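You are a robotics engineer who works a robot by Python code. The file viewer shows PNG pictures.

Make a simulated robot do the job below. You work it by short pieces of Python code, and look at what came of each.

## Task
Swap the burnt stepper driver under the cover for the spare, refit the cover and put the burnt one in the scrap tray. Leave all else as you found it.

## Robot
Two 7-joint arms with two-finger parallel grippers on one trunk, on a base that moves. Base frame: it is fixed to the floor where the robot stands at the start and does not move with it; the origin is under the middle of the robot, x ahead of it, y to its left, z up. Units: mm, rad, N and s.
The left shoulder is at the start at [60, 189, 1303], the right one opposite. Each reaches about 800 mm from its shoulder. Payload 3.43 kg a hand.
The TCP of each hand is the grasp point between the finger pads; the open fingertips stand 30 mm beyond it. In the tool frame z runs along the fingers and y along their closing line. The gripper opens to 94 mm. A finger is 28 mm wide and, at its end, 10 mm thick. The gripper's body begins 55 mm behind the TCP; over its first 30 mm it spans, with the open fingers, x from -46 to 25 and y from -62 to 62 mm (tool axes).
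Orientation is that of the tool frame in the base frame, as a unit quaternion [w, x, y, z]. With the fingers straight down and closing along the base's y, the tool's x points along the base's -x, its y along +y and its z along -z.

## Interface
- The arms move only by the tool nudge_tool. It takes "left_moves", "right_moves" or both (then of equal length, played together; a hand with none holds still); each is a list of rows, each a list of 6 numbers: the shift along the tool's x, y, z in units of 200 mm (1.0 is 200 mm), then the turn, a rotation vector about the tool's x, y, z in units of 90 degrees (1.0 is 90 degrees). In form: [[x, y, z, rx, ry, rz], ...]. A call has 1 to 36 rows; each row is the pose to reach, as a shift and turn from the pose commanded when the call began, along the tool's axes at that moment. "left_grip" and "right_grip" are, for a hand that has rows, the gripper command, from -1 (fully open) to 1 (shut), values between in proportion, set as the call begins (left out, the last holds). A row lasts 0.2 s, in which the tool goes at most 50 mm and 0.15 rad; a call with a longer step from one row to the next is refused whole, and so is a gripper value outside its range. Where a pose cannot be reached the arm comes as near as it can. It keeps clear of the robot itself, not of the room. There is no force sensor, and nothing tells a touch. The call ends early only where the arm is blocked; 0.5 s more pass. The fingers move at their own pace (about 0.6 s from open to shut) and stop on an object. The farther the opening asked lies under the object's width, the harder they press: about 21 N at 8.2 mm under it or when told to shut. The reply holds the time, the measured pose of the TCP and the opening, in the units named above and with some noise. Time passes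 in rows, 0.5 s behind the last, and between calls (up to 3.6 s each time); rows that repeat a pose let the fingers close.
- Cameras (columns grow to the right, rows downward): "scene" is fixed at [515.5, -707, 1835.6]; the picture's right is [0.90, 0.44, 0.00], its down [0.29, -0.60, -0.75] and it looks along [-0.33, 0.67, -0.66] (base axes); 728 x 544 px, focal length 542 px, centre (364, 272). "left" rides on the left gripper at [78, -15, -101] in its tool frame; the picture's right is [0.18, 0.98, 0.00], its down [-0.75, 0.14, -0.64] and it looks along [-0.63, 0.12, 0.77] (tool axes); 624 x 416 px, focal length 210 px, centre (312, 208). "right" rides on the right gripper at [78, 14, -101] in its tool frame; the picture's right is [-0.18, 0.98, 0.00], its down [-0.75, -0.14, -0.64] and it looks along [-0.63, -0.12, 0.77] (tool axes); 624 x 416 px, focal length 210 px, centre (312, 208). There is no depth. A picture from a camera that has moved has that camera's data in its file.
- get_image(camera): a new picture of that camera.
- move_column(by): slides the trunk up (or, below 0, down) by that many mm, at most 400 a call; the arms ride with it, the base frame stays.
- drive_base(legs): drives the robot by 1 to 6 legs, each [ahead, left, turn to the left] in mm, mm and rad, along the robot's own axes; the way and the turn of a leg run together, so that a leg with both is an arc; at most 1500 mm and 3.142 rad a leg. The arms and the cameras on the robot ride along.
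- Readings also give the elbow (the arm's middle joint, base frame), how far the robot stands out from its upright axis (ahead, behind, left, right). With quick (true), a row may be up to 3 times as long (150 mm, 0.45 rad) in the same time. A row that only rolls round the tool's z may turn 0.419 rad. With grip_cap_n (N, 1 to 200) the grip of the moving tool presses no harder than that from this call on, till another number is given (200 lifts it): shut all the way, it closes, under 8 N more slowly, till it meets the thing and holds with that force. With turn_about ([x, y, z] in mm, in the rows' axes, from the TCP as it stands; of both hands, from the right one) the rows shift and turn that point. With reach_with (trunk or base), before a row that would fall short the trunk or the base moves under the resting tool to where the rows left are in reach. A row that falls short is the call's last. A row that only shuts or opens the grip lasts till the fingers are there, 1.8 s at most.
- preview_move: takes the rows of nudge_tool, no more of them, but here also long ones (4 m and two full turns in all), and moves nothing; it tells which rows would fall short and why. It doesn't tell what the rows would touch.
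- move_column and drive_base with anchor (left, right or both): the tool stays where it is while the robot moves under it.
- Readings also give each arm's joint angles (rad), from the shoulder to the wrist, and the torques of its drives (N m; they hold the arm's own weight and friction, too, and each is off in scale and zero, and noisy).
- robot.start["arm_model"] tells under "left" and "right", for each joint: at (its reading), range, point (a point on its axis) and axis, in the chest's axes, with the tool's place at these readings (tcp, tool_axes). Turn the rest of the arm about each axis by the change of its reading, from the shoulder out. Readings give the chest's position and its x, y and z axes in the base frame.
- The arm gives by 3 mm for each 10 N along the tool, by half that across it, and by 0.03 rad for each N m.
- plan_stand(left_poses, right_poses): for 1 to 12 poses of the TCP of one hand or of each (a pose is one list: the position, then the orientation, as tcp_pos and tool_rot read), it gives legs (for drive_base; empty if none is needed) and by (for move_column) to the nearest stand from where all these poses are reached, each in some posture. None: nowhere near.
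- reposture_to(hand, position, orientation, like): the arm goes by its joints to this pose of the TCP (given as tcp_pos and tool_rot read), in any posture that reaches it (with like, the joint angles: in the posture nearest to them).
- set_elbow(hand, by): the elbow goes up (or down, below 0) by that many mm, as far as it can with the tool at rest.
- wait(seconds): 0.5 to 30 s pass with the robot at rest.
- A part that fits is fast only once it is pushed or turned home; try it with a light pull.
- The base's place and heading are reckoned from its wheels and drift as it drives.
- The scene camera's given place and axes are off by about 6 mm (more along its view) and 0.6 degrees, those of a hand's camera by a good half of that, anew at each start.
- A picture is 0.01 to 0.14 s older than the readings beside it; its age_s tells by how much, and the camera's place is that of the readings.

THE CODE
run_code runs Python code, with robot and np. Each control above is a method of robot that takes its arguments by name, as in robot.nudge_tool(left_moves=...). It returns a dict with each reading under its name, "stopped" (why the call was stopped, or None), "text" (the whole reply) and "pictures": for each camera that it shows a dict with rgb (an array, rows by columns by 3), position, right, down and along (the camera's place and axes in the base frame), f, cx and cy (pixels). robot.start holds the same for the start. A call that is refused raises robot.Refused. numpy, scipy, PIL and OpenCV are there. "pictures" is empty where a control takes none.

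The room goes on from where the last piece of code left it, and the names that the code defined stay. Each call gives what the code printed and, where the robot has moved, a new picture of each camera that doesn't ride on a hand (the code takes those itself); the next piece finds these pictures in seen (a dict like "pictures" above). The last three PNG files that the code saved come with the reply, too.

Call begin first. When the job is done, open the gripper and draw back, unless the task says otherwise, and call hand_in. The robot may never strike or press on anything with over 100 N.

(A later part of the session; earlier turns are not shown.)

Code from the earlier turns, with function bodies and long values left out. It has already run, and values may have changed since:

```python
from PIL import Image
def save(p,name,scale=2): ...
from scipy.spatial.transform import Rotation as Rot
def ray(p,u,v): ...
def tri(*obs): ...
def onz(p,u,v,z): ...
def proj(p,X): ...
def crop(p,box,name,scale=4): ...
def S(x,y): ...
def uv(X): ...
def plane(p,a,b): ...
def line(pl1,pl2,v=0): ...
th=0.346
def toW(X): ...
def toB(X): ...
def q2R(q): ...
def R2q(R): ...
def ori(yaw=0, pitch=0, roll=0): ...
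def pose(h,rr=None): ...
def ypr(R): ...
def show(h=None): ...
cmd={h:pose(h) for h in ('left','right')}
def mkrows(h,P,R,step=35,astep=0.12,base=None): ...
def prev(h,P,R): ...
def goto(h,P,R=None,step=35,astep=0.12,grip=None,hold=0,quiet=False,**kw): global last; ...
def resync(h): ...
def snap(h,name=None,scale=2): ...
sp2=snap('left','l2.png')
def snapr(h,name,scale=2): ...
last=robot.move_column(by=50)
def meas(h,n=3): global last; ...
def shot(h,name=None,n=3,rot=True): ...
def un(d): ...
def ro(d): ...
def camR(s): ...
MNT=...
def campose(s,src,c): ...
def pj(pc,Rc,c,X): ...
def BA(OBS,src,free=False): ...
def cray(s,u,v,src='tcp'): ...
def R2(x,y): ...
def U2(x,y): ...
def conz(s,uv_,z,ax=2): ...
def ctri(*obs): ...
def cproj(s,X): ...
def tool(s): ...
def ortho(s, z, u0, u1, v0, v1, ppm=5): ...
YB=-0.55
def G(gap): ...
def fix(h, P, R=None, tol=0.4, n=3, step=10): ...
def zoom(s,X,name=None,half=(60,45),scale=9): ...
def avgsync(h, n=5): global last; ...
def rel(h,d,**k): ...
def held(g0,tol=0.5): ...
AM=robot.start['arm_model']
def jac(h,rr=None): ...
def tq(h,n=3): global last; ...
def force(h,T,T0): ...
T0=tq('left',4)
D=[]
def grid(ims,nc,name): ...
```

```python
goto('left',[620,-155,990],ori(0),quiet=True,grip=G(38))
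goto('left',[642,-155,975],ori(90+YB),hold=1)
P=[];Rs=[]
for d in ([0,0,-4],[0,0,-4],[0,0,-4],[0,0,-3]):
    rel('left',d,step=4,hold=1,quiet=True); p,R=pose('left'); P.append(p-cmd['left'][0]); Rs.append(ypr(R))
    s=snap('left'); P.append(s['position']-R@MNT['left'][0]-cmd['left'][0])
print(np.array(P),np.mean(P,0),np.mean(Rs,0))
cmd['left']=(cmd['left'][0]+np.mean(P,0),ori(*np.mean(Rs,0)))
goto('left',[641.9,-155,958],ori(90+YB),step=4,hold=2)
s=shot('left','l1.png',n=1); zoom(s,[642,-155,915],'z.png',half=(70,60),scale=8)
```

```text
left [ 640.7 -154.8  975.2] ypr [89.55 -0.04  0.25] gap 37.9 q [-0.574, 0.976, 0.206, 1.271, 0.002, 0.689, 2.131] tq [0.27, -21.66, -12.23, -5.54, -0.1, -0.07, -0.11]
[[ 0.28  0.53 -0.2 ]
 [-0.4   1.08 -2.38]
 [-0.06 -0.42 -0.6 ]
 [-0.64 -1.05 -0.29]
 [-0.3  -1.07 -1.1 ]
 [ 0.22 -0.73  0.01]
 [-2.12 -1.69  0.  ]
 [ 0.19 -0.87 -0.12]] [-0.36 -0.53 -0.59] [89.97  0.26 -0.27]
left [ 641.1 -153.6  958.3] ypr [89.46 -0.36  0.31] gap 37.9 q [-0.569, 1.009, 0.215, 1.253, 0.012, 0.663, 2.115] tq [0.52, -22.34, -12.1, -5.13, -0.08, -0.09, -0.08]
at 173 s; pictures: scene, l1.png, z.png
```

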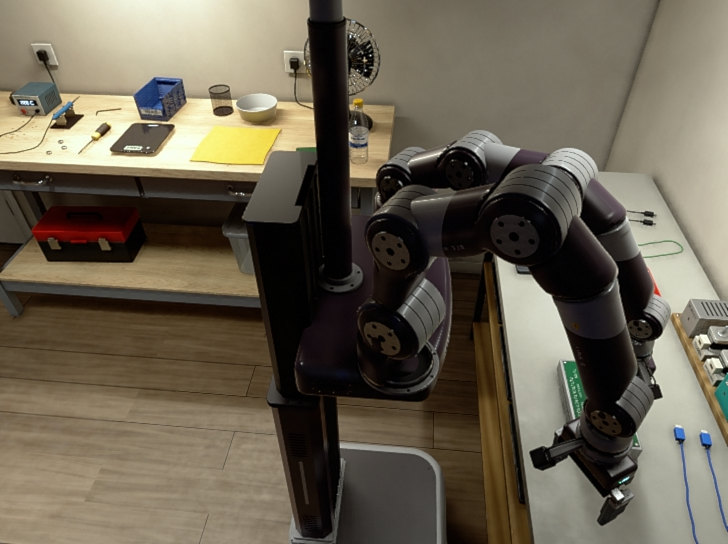

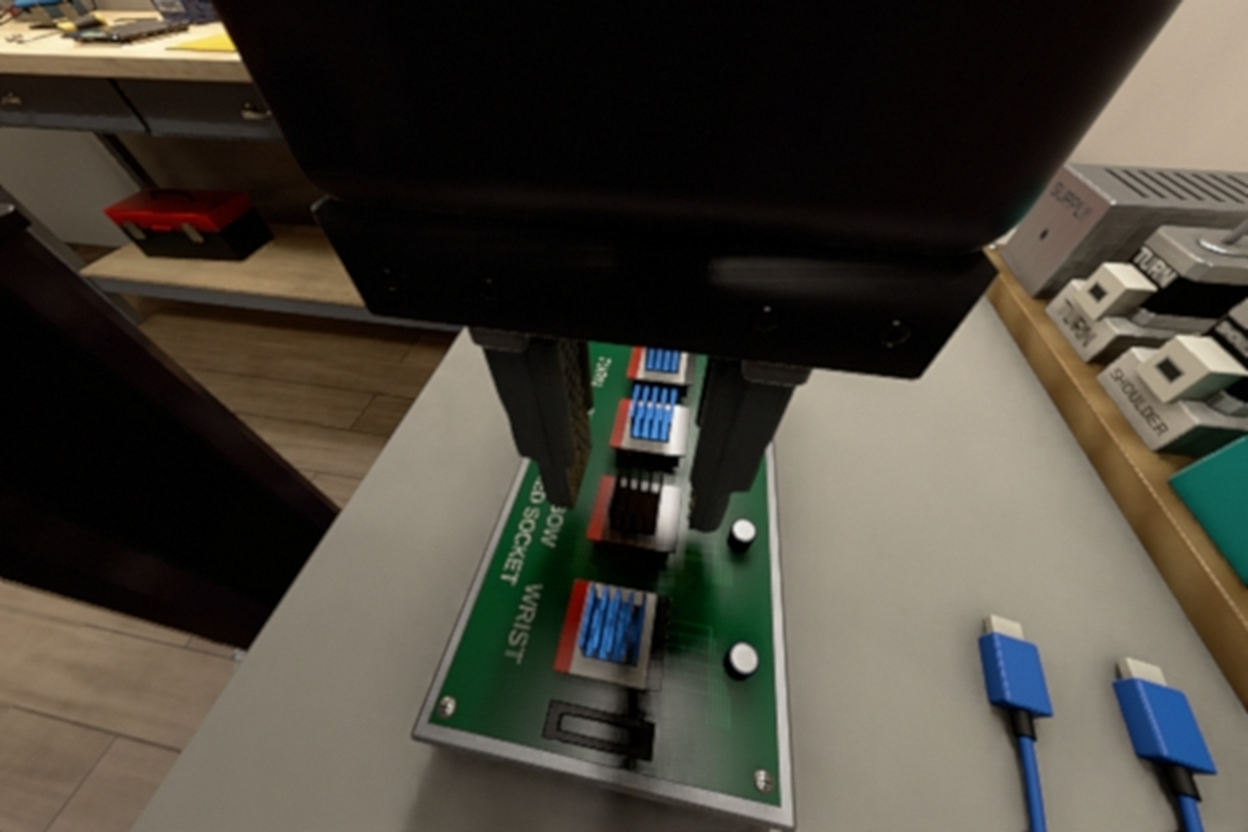

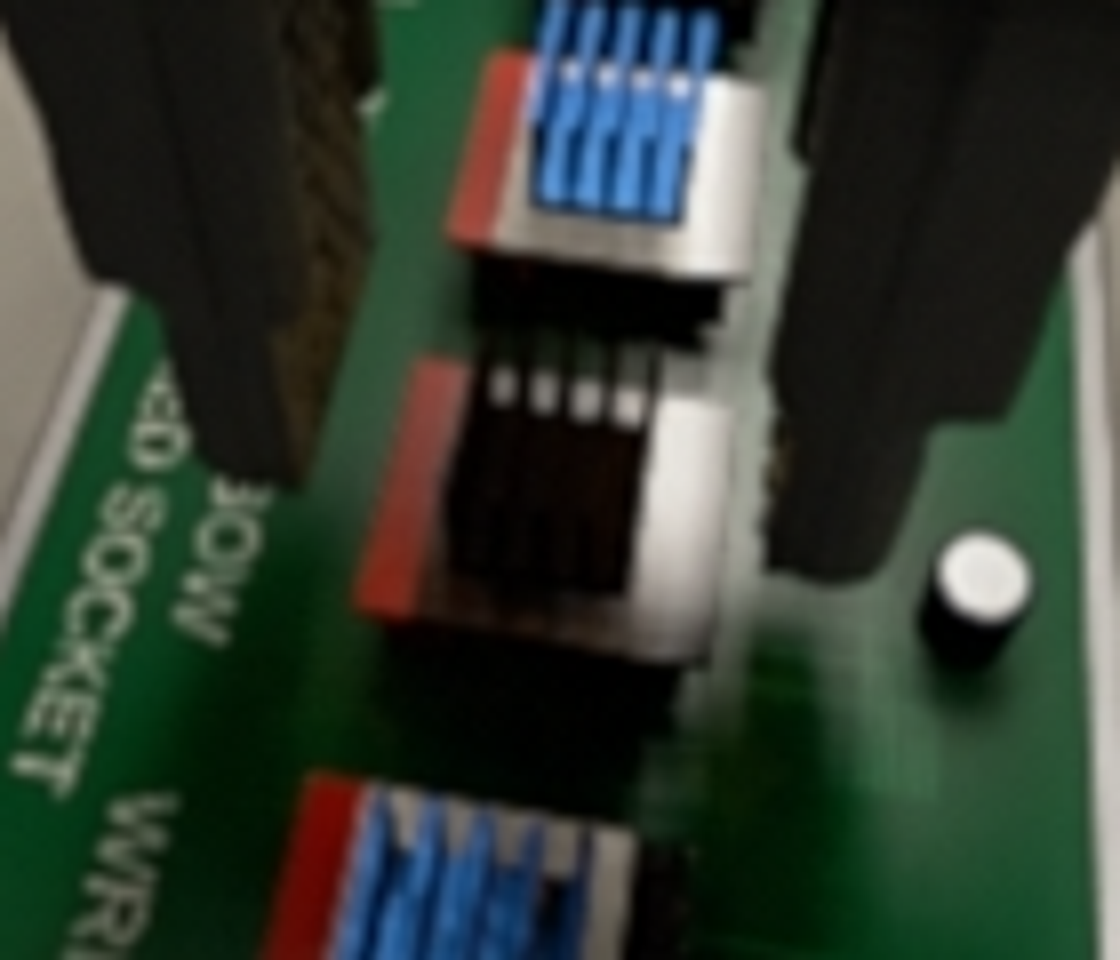

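```python
def fk(h,rr=None):
    rr=rr or last; m=AM[h]; q=np.array(rr[h+'_joint angles'])-np.array(m['at'])
    P=np.array(m['point'],float); A=np.array(m['axis'],float); t=np.array(m['tcp'],float); TA=np.array(m['tool_axes'],float)
    for i in range(7):
        R=Rot.from_rotvec(A[i]/np.linalg.norm(A[i])*q[i]).as_matrix()
        P[i+1:]=(P[i+1:]-P[i])@R.T+P[i]; A[i+1:]=A[i+1:]@R.T; t=R@(t-P[i])+P[i]; TA=TA@R.T
    return t,TA.T
def fkW(h,rr=None):
    rr=rr or last; t,R=fk(h,rr)
    # the model's axes carry the start's chest-reading error: joint 1's axis is the true vertical
    a=np.array(AM[h]['axis'][0]); a=a*np.sign(a[2]); Rc=Rot.from_rotvec(np.cross(a,[0,0,1])).as_matrix()
    Rz=Rot.from_rotvec([0,0,0.352-th]).as_matrix()@Rc
    u_,_,vt=np.linalg.svd(Rz@R)
    return Rz@t+np.r_[toW([187.5,-18,0])[:2],1243.5], u_@vt
def fkavg(h,n=3):
    global last
    o=[]
    for i in range(n): last=robot.wait(seconds=0.5); o.append(fkW(h))
    return np.mean([a for a,b in o],0),Rot.from_matrix([b for a,b in o]).mean().as_matrix()
p,R=fkavg('left'); print(p,ypr(R))
cmd['left']=(cmd['left'][0],R)
goto('left',[641.9,-155,950],ori(90+YB),step=4,hold=1)
p,R=fkavg('left'); print(p,ypr(R)); T0=tq('left',3)
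for z in (946,944,942.5):
    goto('left',[641.9,-155,z],step=2,hold=1,quiet=True); print(z,force('left',tq('left',2),T0),fkW('left')[0],pose('left')[0])
bp=shot('left','l1.png',n=1); zoom(bp,[642,-155,915],'z.png',half=(70,60),scale=8)
```

```text
[ 640.73 -155.39  953.36] [89.55 -0.42  0.14]
left [ 642.4 -154.   950.6] ypr [88.98  0.09  0.07] gap 37.9 q [-0.572, 1.028, 0.218, 1.241, -0.002, 0.654, 2.124] tq [1.08, -21.71, -12.44, -5.59, 0.0, -0.04, -0.13]
[ 640.78 -155.07  945.31] [89.19  0.03 -0.07]
946 [-0.12  0.08 -0.23] [ 640.14 -154.67  940.67] [ 641.19 -154.83  947.  ]
944 [-0.15  0.14  0.1 ] [ 639.78 -155.6   939.09] [ 640.53 -154.91  944.4 ]
942.5 [-0.16 -0.07  0.1 ] [ 639.38 -155.35  937.3 ] [ 640.79 -154.47  942.5 ]
at 182 s; pictures: scene, l1.png, z.png
```

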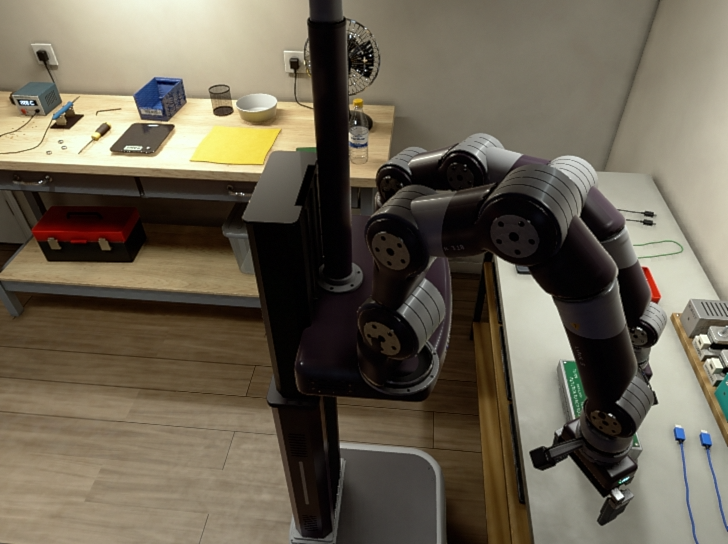

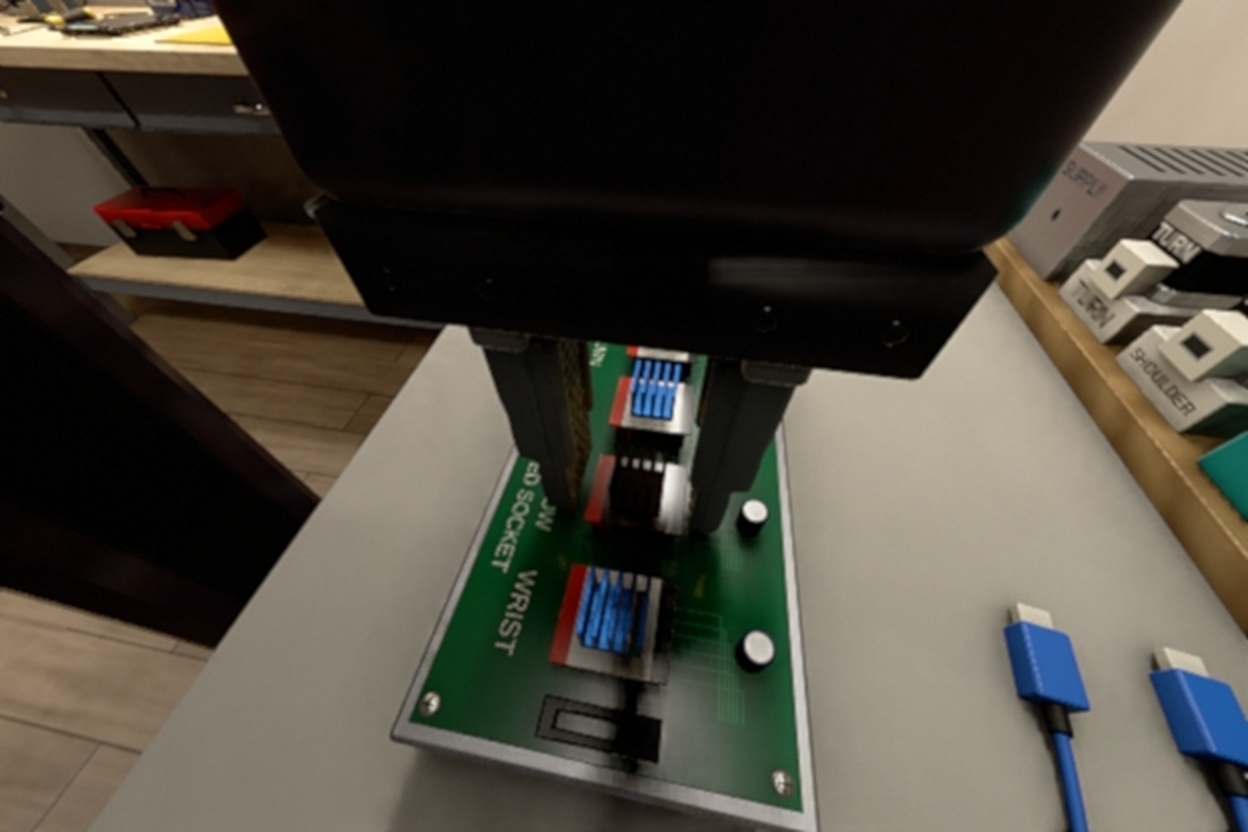

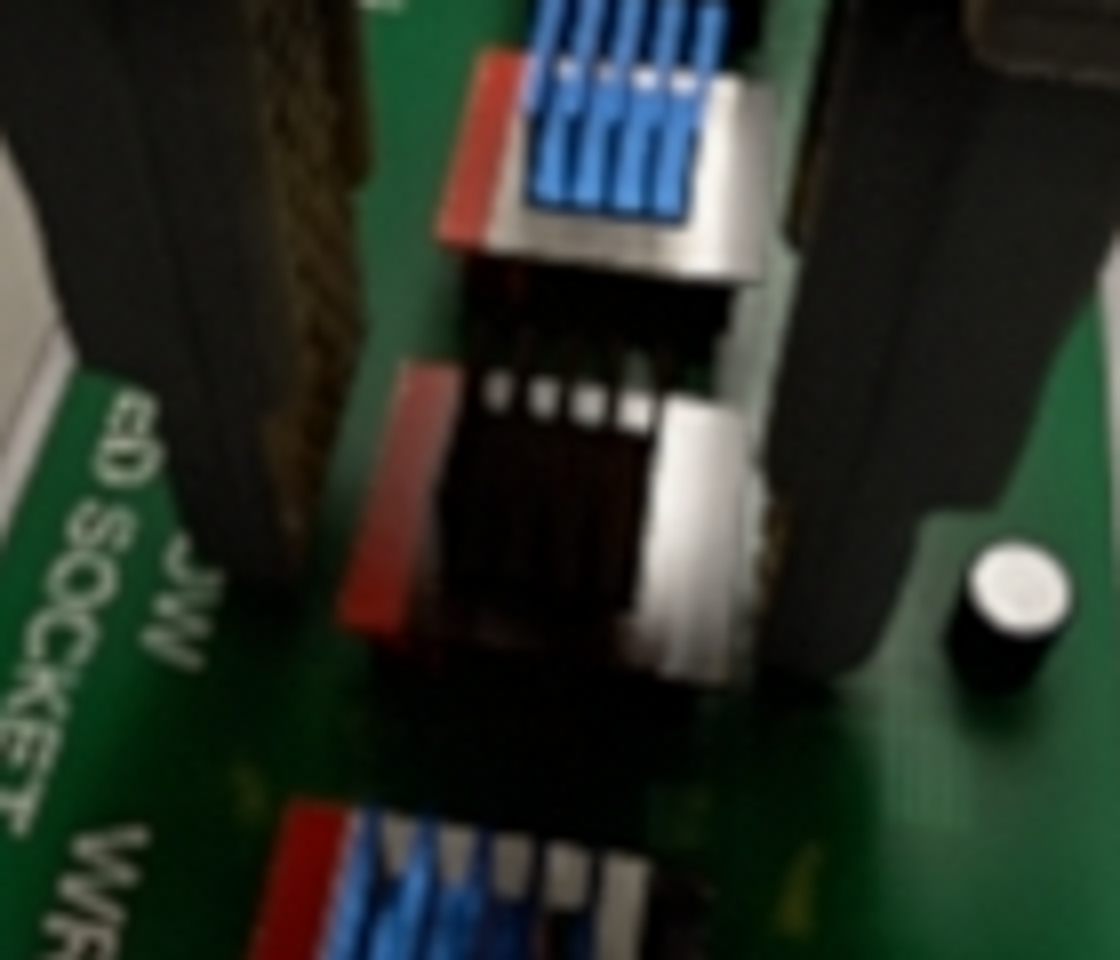

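```python
goto('left',[643.0,-155,942.5],ori(90+YB+0.25),step=2,hold=2)
T0=tq('left',3)
bp2=shot('left',n=1); bp2['fk']=fkW('left')
rel('left',[0,0,0],grip=1,hold=6); print(force('left',tq('left',3),T0))
bg=shot('left','l1.png',n=1); bg['fk']=fkW('left'); print(bg['fk'][0],ypr(bg['fk'][1]))
BURNT_CMD=cmd['left']; gb=last['left_finger_gap']
def zt(s,box=(262,190,372,300),scale=6):
    im=Image.fromarray(s['rgb']).rotate(180).crop(box); return im.resize((im.width*scale,im.height*scale),Image.BICUBIC)
grid([zt(bp2),zt(bg)],2,'z.png')
```

```text
left [ 643.2 -154.7  942.1] ypr [89.71  0.28  0.2 ] gap 37.9 q [-0.572, 1.052, 0.218, 1.223, -0.002, 0.649, 2.133] tq [0.75, -22.09, -12.14, -5.3, -0.05, -0.02, -0.09]
left [ 642.8 -154.8  942.2] ypr [89.71  0.28  0.2 ] gap 17.2 q [-0.572, 1.052, 0.218, 1.222, -0.002, 0.653, 2.133] tq [1.03, -22.4, -12.48, -5.68, -0.08, -0.18, -0.1]
[-0.71 -0.04 -0.38]
[ 641.22 -155.35  937.19] [89.7   0.15  0.12]
at 188 s; pictures: scene, l1.png, z.png
```

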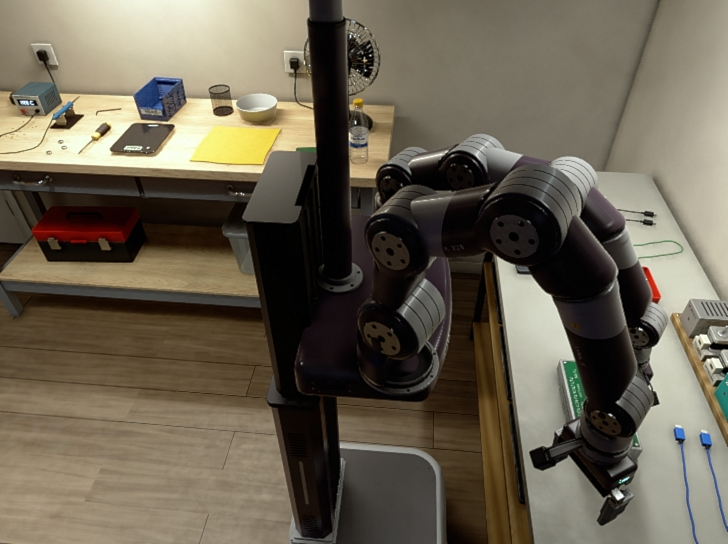

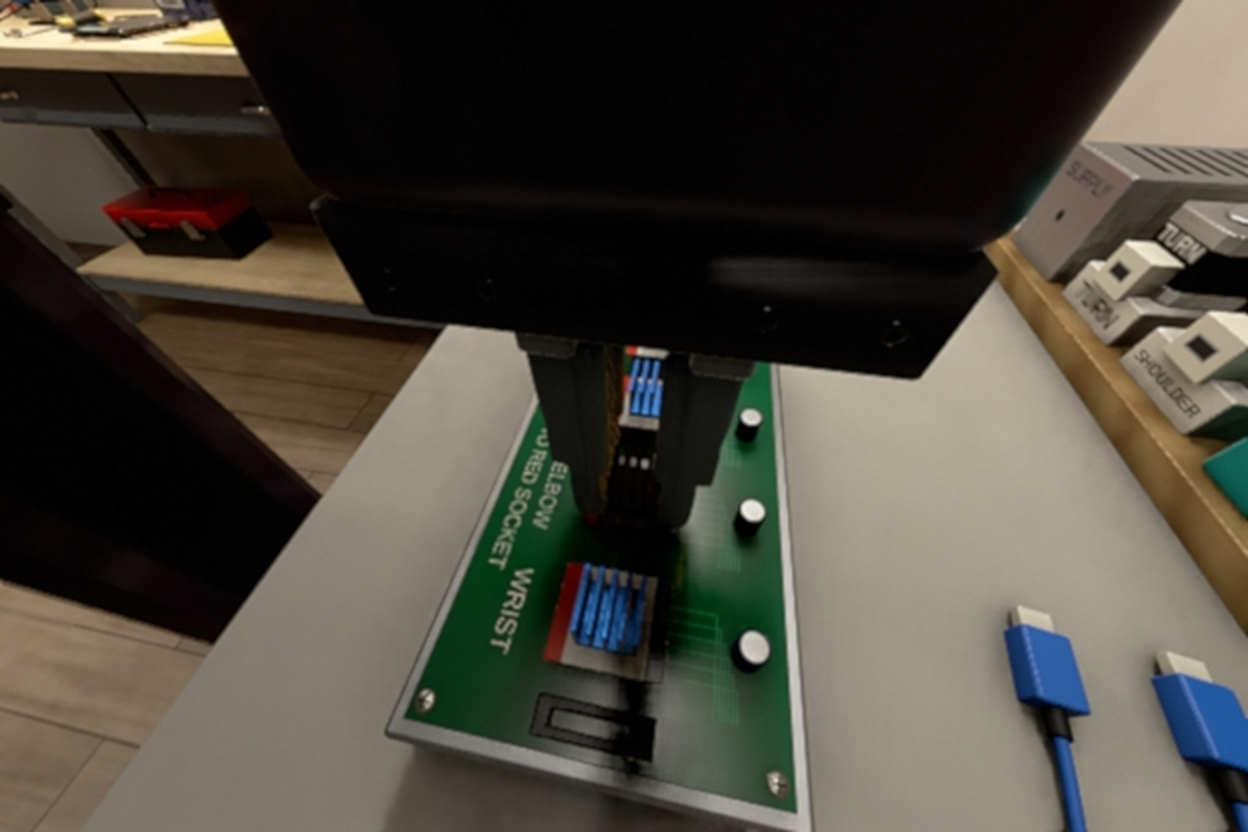

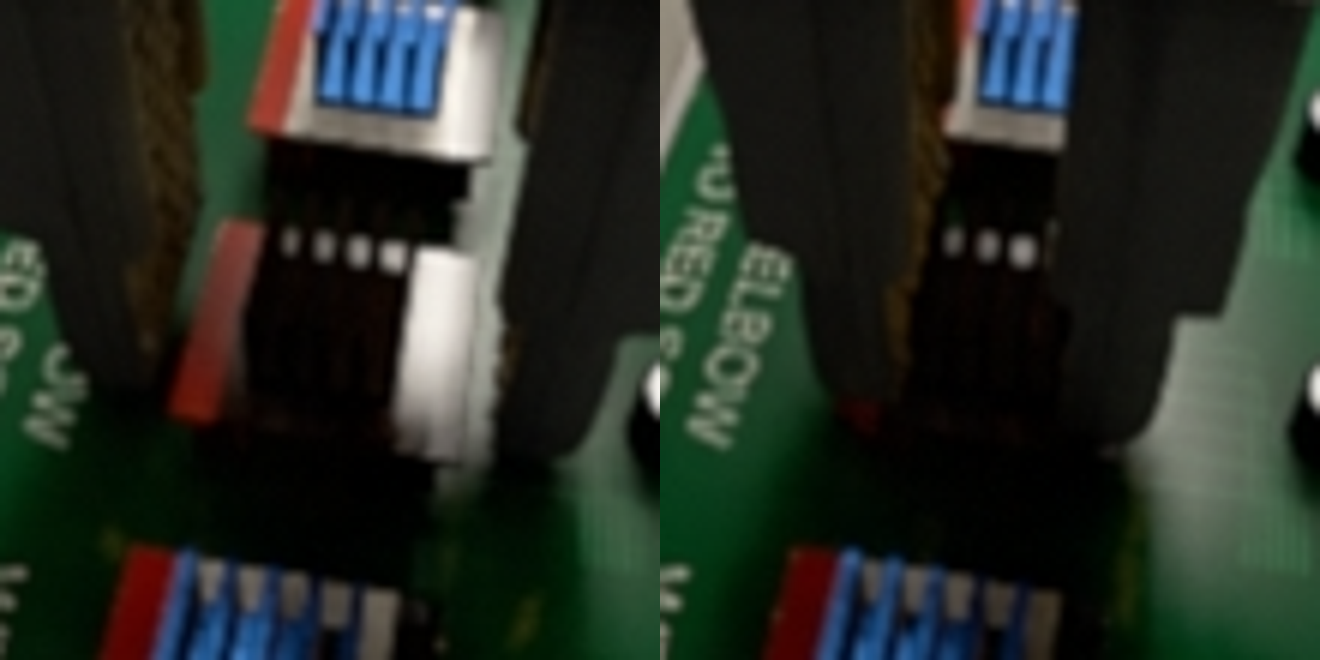

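```python
BL=[]
for dz in (1.5,3,4.5,6,7.5,9,11,13,16,20):
    goto('left',BURNT_CMD[0]+[0,0,dz],step=1,hold=1,quiet=True)
    F=force('left',tq('left',2),T0); s=snap('left'); s['fk']=fkW('left'); BL.append(s)
    print(dz,'fk',s['fk'][0]-bg['fk'][0],'F',F,'gap',last['left_finger_gap'])
    if abs(last['left_finger_gap']-gb)>0.8 or np.linalg.norm(F)>35: break
grid([zt(s,scale=3) for s in BL],4,'z.png')
s=shot('left','l1.png',n=1)
```

```text
1.5 fk [ 0.13 -0.08 -0.28] F [-2.11 -0.54 -4.03] gap 17.2
3 fk [ 0.92 -0.58  3.57] F [-0.23  0.14 -0.39] gap 17.2
4.5 fk [-0.    0.    4.27] F [ 0.07 -0.11 -0.29] gap 17.2
6 fk [ 0.13 -0.08  5.02] F [ 0.    0.   -0.12] gap 17.2
7.5 fk [ 0.47 -0.3   6.59] F [ 0.05  0.11 -0.06] gap 17.2
9 fk [ 0.04 -0.02  8.47] F [ 0.04 -0.05 -0.27] gap 17.2
11 fk [ 0.45 -0.28 10.54] F [ 0.1  -0.05 -0.26] gap 17.2
13 fk [ 0.46 -1.45 13.13] F [ 0.17  0.08 -0.38] gap 17.2
16 fk [-0.46  0.3  15.47] F [ 0.29 -0.04 -0.51] gap 17.2
20 fk [ 0.17 -0.1  19.82] F [ 0.    0.03 -0.63] gap 17.2
at 201 s; pictures: scene, z.png, l1.png
```

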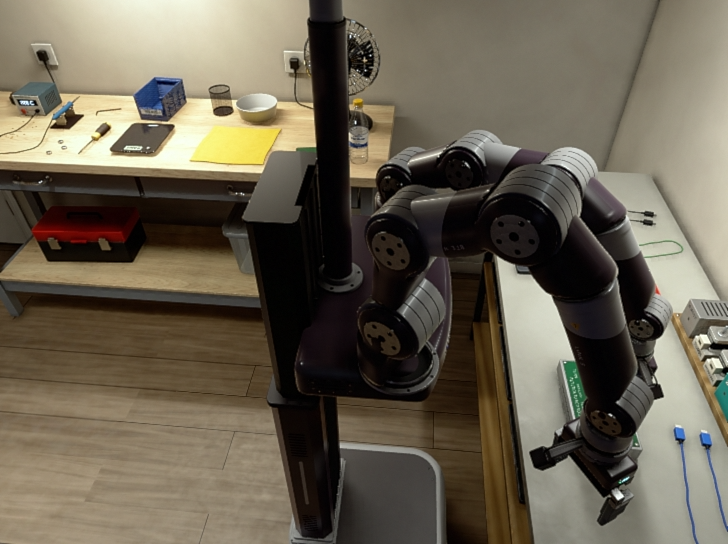

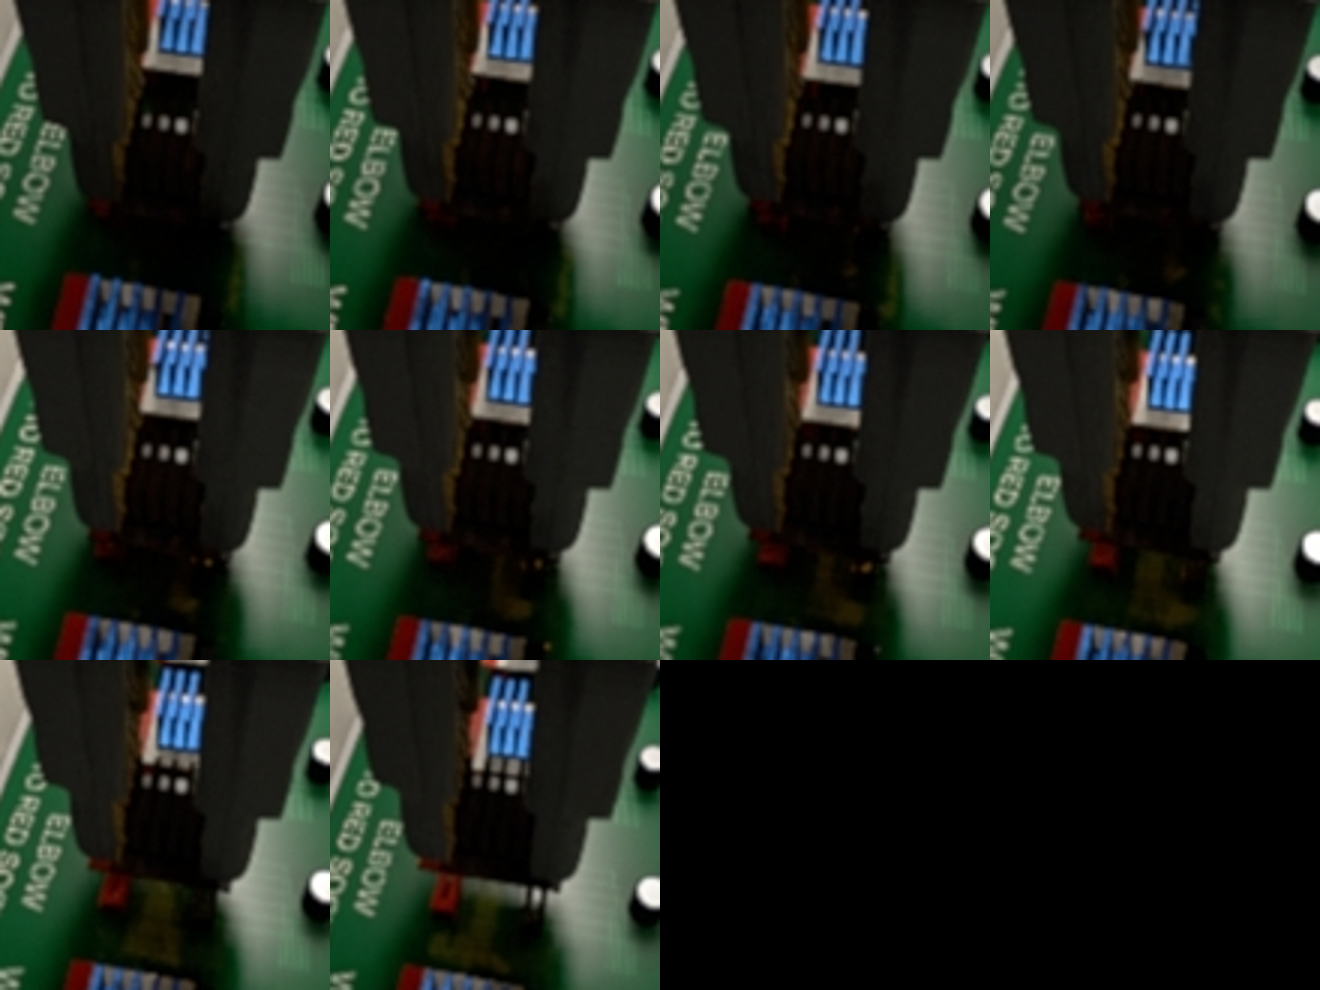

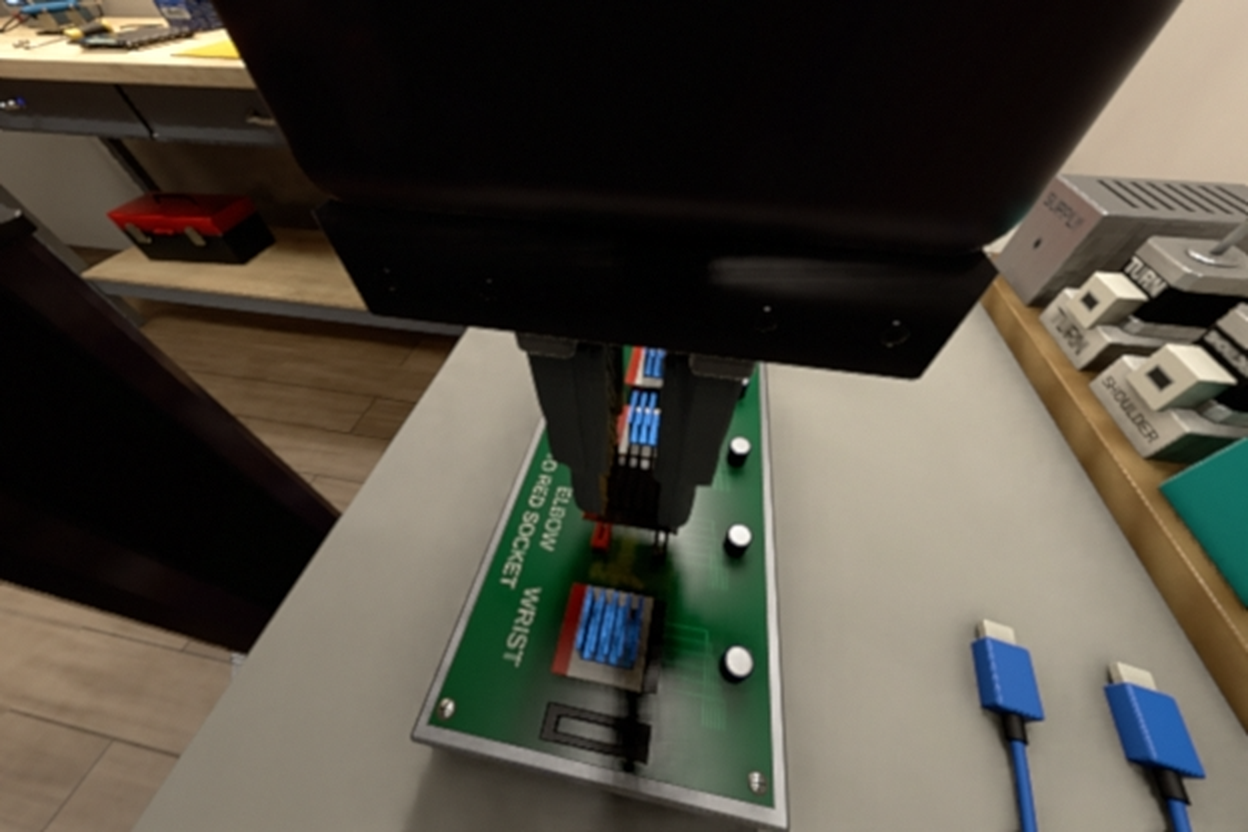

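```python
goto('left',BURNT_CMD[0]+[0,0,50],step=5,hold=1); held(gb)
goto('left',[585,90,992],step=16,hold=1); 
if held(gb):
    goto('left',[585,90,935],step=10,hold=1); held(gb)
    b_hand=shot('left','l1.png',n=1)
    goto('left',[585,90,914],step=5,hold=1); T0=tq('left',3)
    for z in np.arange(912,895,-1.2):
        goto('left',[585,90,z],step=1.5,hold=1,quiet=True); F=force('left',tq('left',2),T0)
        print(z,pose('left')[0],F,last['left_finger_gap'])
        if F[2]>2: break
    b_down=shot('left',n=1); grid([zt(b_hand),zt(b_down)],2,'z.png')
```

```text
left [ 643.1 -155.4  992.7] ypr [89.65  0.28  0.2 ] gap 17.2 q [-0.572, 0.942, 0.201, 1.276, -0.002, 0.726, 2.131] tq [0.77, -20.78, -12.75, -6.07, -0.01, -0.02, -0.08]
left [586.4  91.1 992.6] ypr [89.71  0.28  0.2 ] gap 17.2 q [-0.059, 0.572, 0.426, 1.812, -0.009, 0.333, 1.627] tq [0.43, -15.64, -10.35, -3.57, -0.09, -0.03, -0.04]
left [586.7  91.5 934.7] ypr [89.71  0.28  0.2 ] gap 17.2 q [-0.058, 0.721, 0.476, 1.724, -0.014, 0.222, 1.628] tq [0.37, -17.92, -9.87, -2.43, -0.1, -0.11, -0.04]
left [585.6  92.  914.4] ypr [89.71  0.28  0.2 ] gap 17.2 q [-0.056, 0.792, 0.471, 1.695, -0.017, 0.185, 1.632] tq [0.42, -18.12, -9.56, -2.09, -0.03, -0.11, -0.1]
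912.0 [585.09  90.86 913.6 ] [-0.13  0.04 -0.16] 17.2
910.8 [586.51  90.98 911.8 ] [-0.12 -0.67  0.08] 17.2
909.5999999999999 [586.85  91.92 910.4 ] [-0.09 -0.12  0.18] 17.2
908.3999999999999 [586.38  93.26 910.7 ] [-0.13 -0.62  0.03] 17.2
907.1999999999998 [585.13  90.1  908.  ] [ 0.07 -0.01 -0.17] 17.2
905.9999999999998 [586.41  90.38 907.2 ] [-0.11 -0.36  0.05] 17.2
904.7999999999997 [586.08  91.25 905.7 ] [ 0.07  0.33 -0.36] 17.2
903.5999999999997 [585.98  90.96 905.  ] [-0.13  0.08  0.28] 17.2
902.3999999999996 [586.23  92.26 904.1 ] [-0.22 -0.78  0.25] 17.2
901.1999999999996 [585.17  91.68 901.6 ] [-0.17 -0.09  0.81] 17.2
899.9999999999995 [585.72  92.01 901.4 ] [-0.69 -0.44  4.54] 17.2
at 223 s; pictures: scene, l1.png, z.png
```

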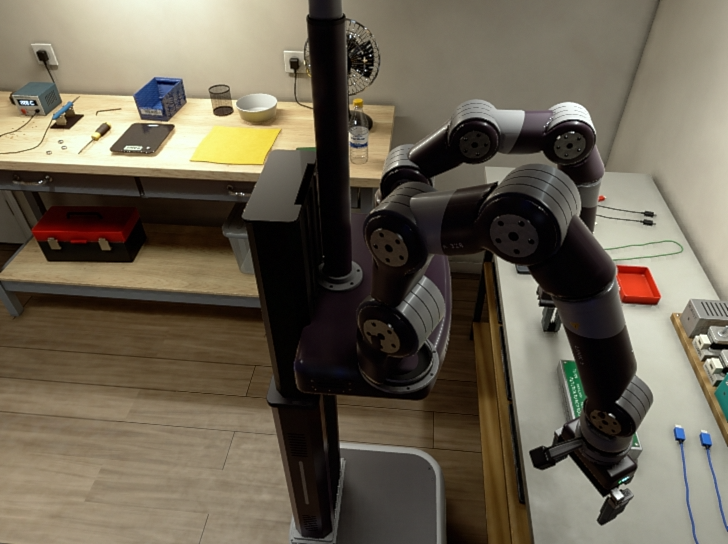

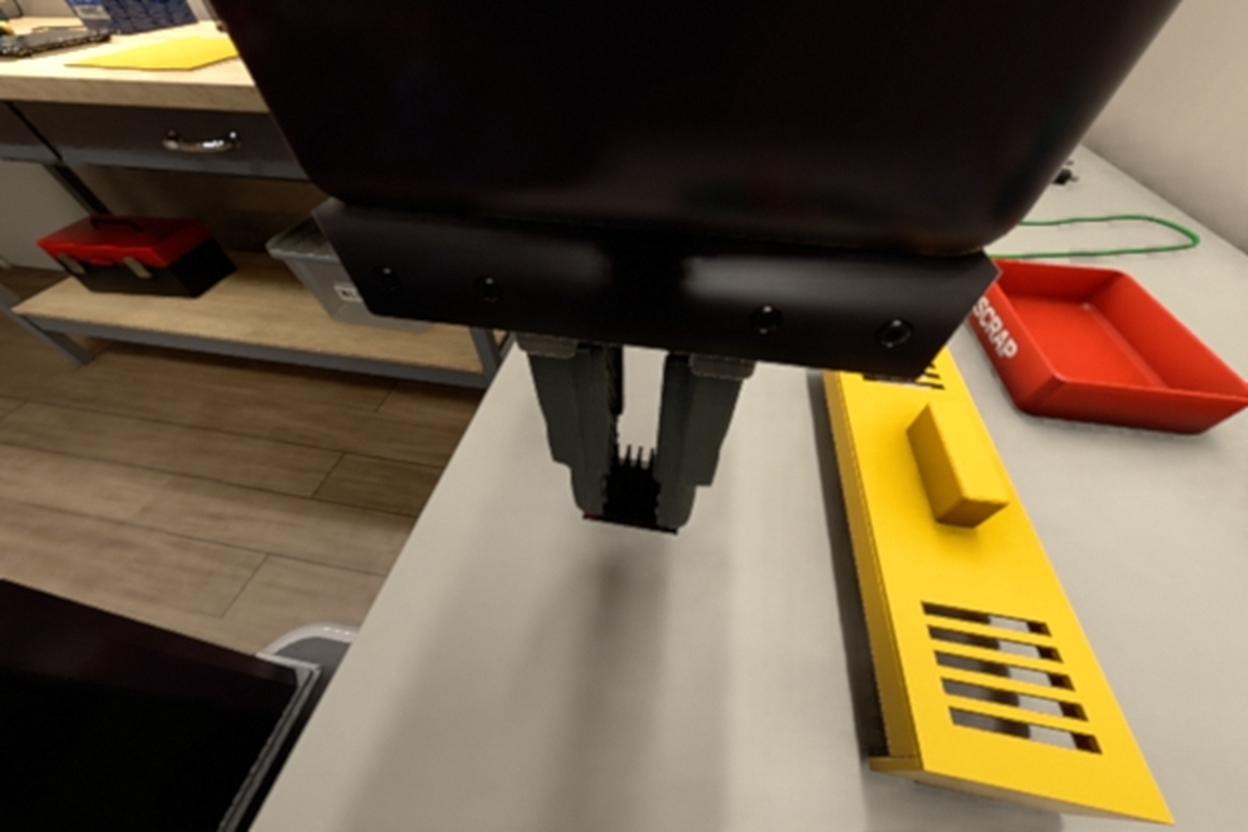

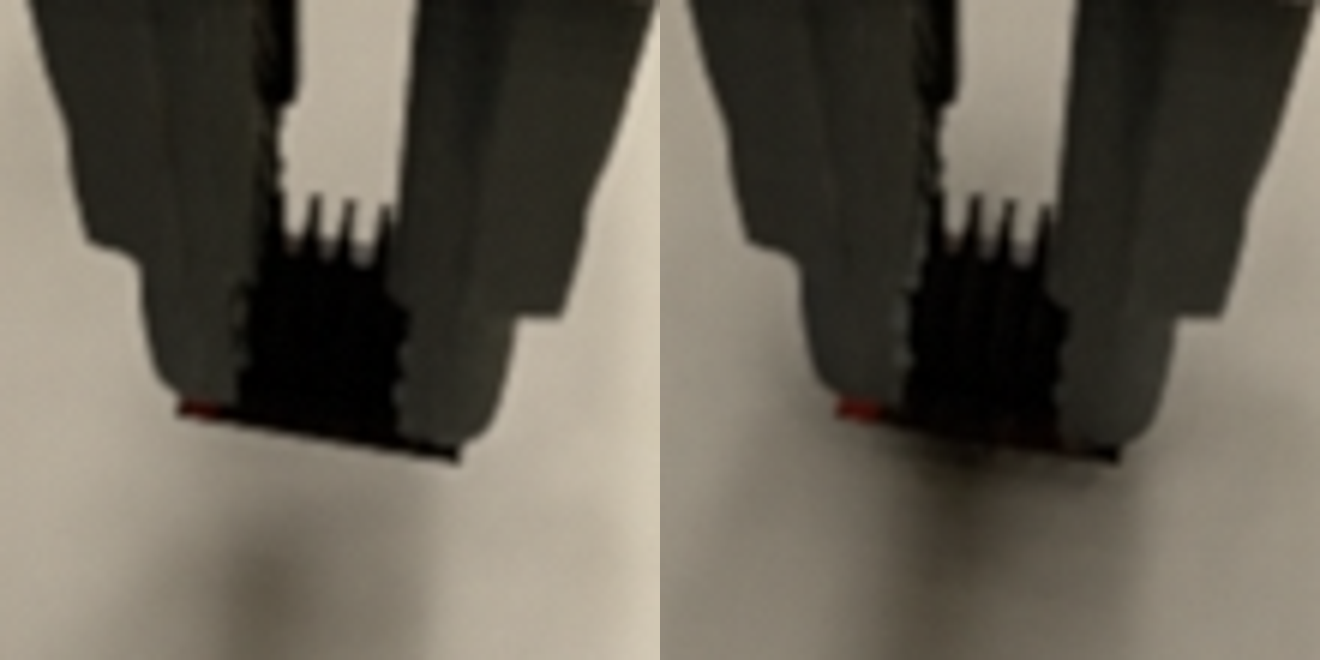

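```python
goto('left',[585,90,901.2],step=1.5,hold=1,quiet=True); BURNT_PARK=cmd['left']
rel('left',[0,0,0],grip=G(38),hold=5)
b_rel=shot('left',n=1)
goto('left',[585,90,990],step=15,hold=1); s0=shot('left',n=1)
goto('left',[643,-125,985],step=30,quiet=True); goto('left',[643,-125,965],step=10,hold=1,grip=G(70))
sk=shot('left','l1.png',n=1)
grid([zt(b_rel),zt(s0,(262,240,372,350))],2,'z.png')
zoom(sk,[642,-155,905],'o.png',half=(60,50),scale=9)
```

```text
left [586.3  92.  901.7] ypr [89.71  0.35  0.1 ] gap 38.0 q [-0.058, 0.831, 0.48, 1.667, -0.024, 0.168, 1.641] tq [0.74, -17.56, -9.6, -2.29, -0.04, -0.06, -0.09]
left [586.   90.8 989.7] ypr [89.71  0.35  0.1 ] gap 38.0 q [-0.058, 0.583, 0.426, 1.813, -0.012, 0.323, 1.628] tq [0.64, -15.85, -10.35, -3.9, -0.03, -0.02, -0.07]
left [ 642.8 -124.7  965.4] ypr [89.71  0.35  0.1 ] gap 69.8 q [-0.52, 0.953, 0.253, 1.307, -0.005, 0.634, 2.086] tq [0.68, -21.78, -11.93, -4.92, -0.05, -0.08, -0.05]
at 231 s; pictures: scene, l1.png, z.png, o.png
```

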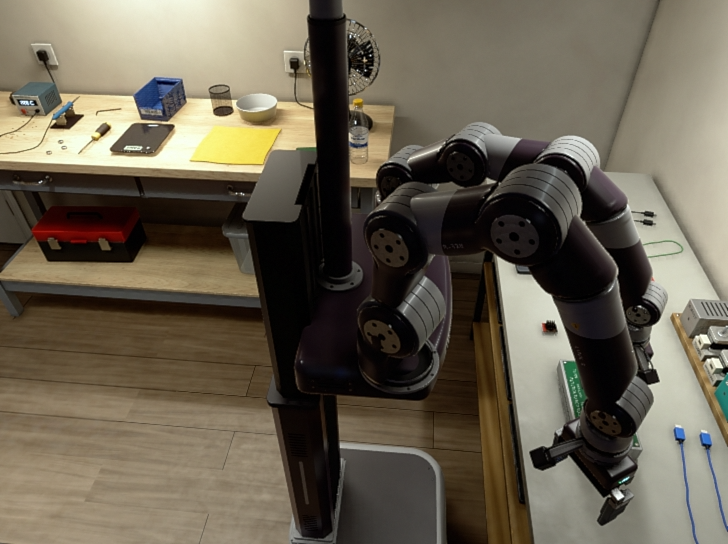

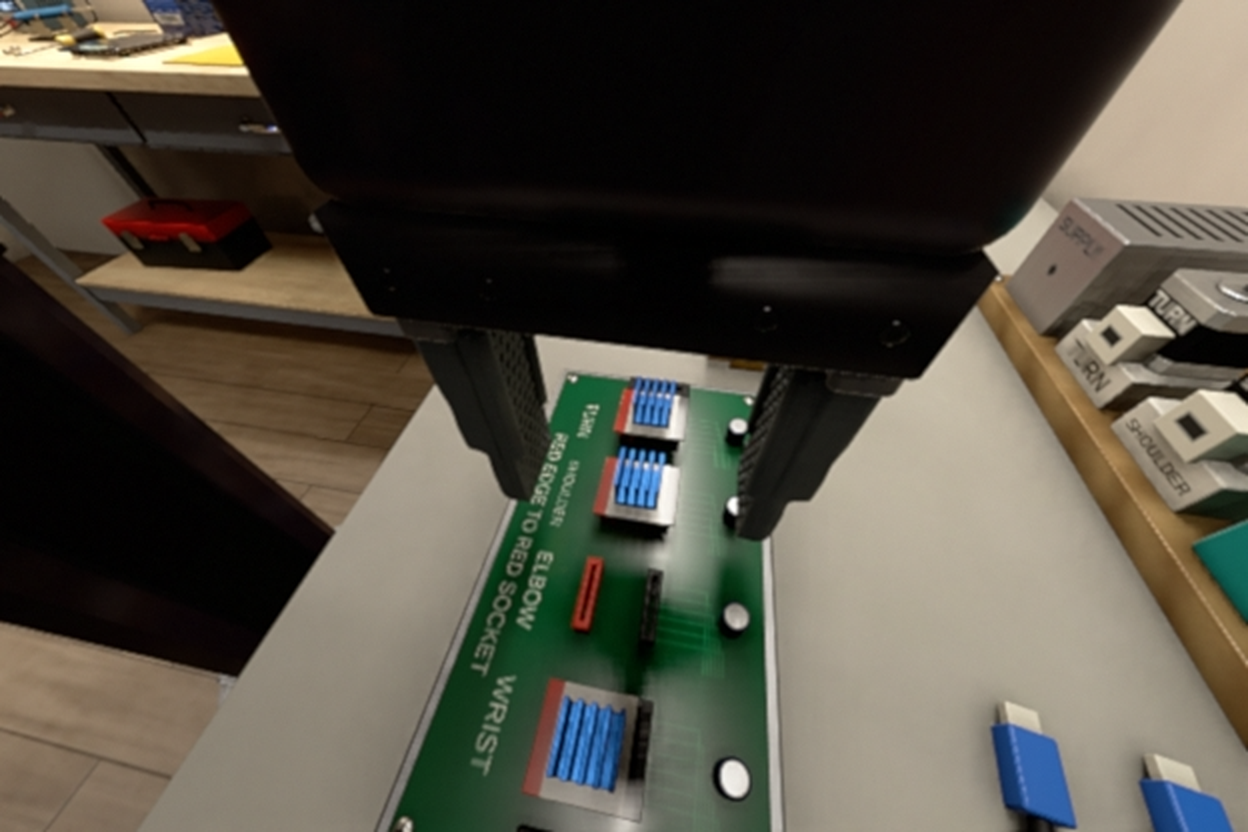

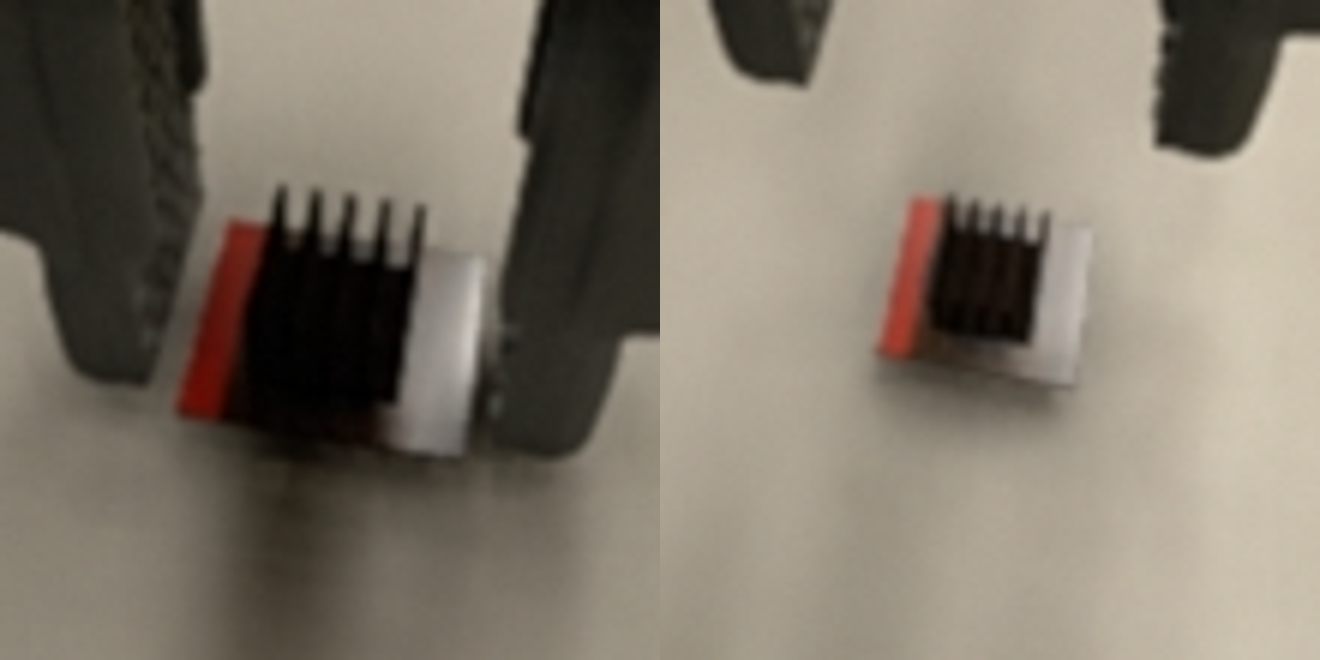

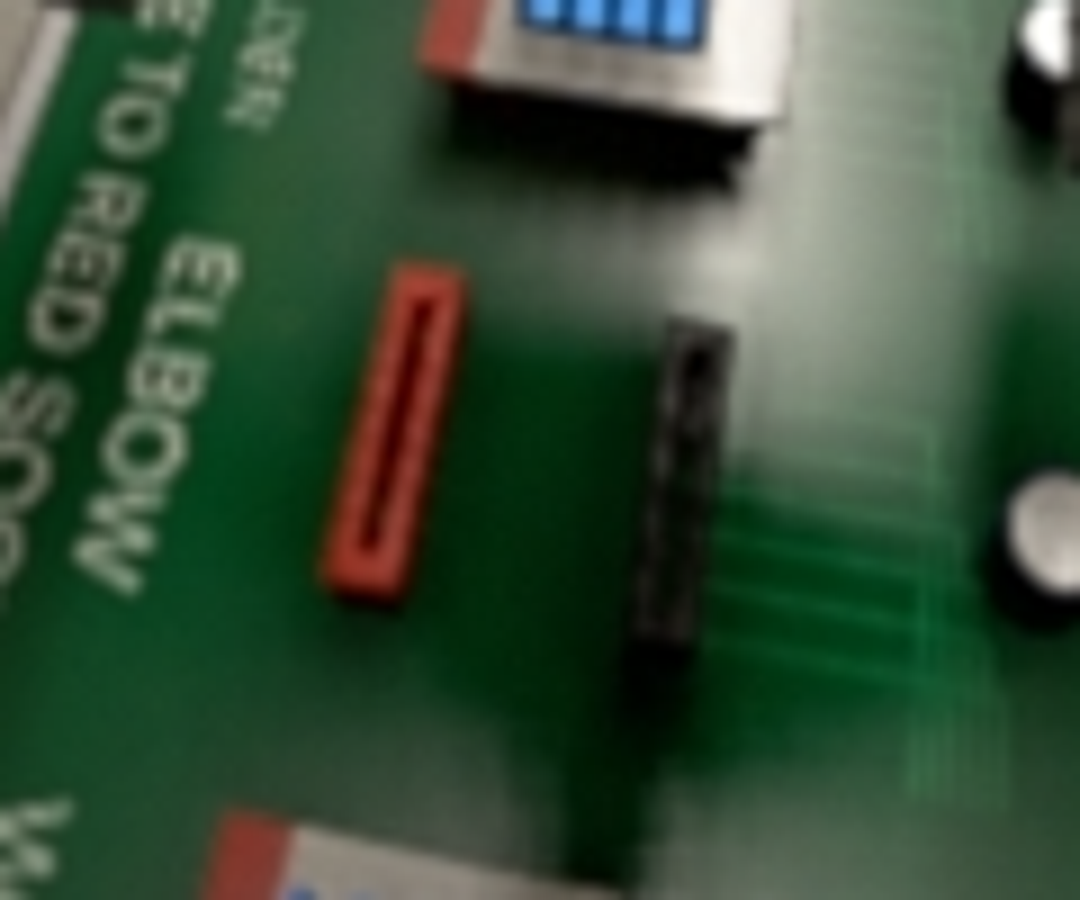

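```python
goto('left',[643,-125,1010],step=20,quiet=True)
goto('left',[610,200,1010],ori(45),quiet=True)
goto('left',[600,346,960],ori(90),hold=1,step=25); SP=[shot('left',n=1)]
goto('left',[600,346,960],ori(0),hold=1,grip=G(38)); SP.append(shot('left','l1.png',n=1))
grid([zoom(s,[600,346,880],half=(45,45),scale=7) for s in SP],2,'z.png')
Image.fromarray(np.vstack([np.hstack([ortho(s,z,570,630,316,376,7) for s in SP+[sp2]]) for z in (878,882)])).save('o.png')
```

```text
left [600.8 347.2 960.7] ypr [89.97  0.09  0.07] gap 69.8 q [0.56, 0.843, 0.349, 1.44, -0.005, 0.506, 1.007] tq [0.9, -19.94, -11.13, -3.96, -0.01, -0.11, -0.12]
left [602.4 347.8 960.8] ypr [-0.13 -0.11  0.02] gap 38.1 q [0.559, 0.846, 0.358, 1.422, -0.003, 0.517, -0.564] tq [0.12, -20.19, -10.93, -4.27, -0.08, -0.07, -0.05]
at 241 s; pictures: scene, l1.png, z.png, o.png
```

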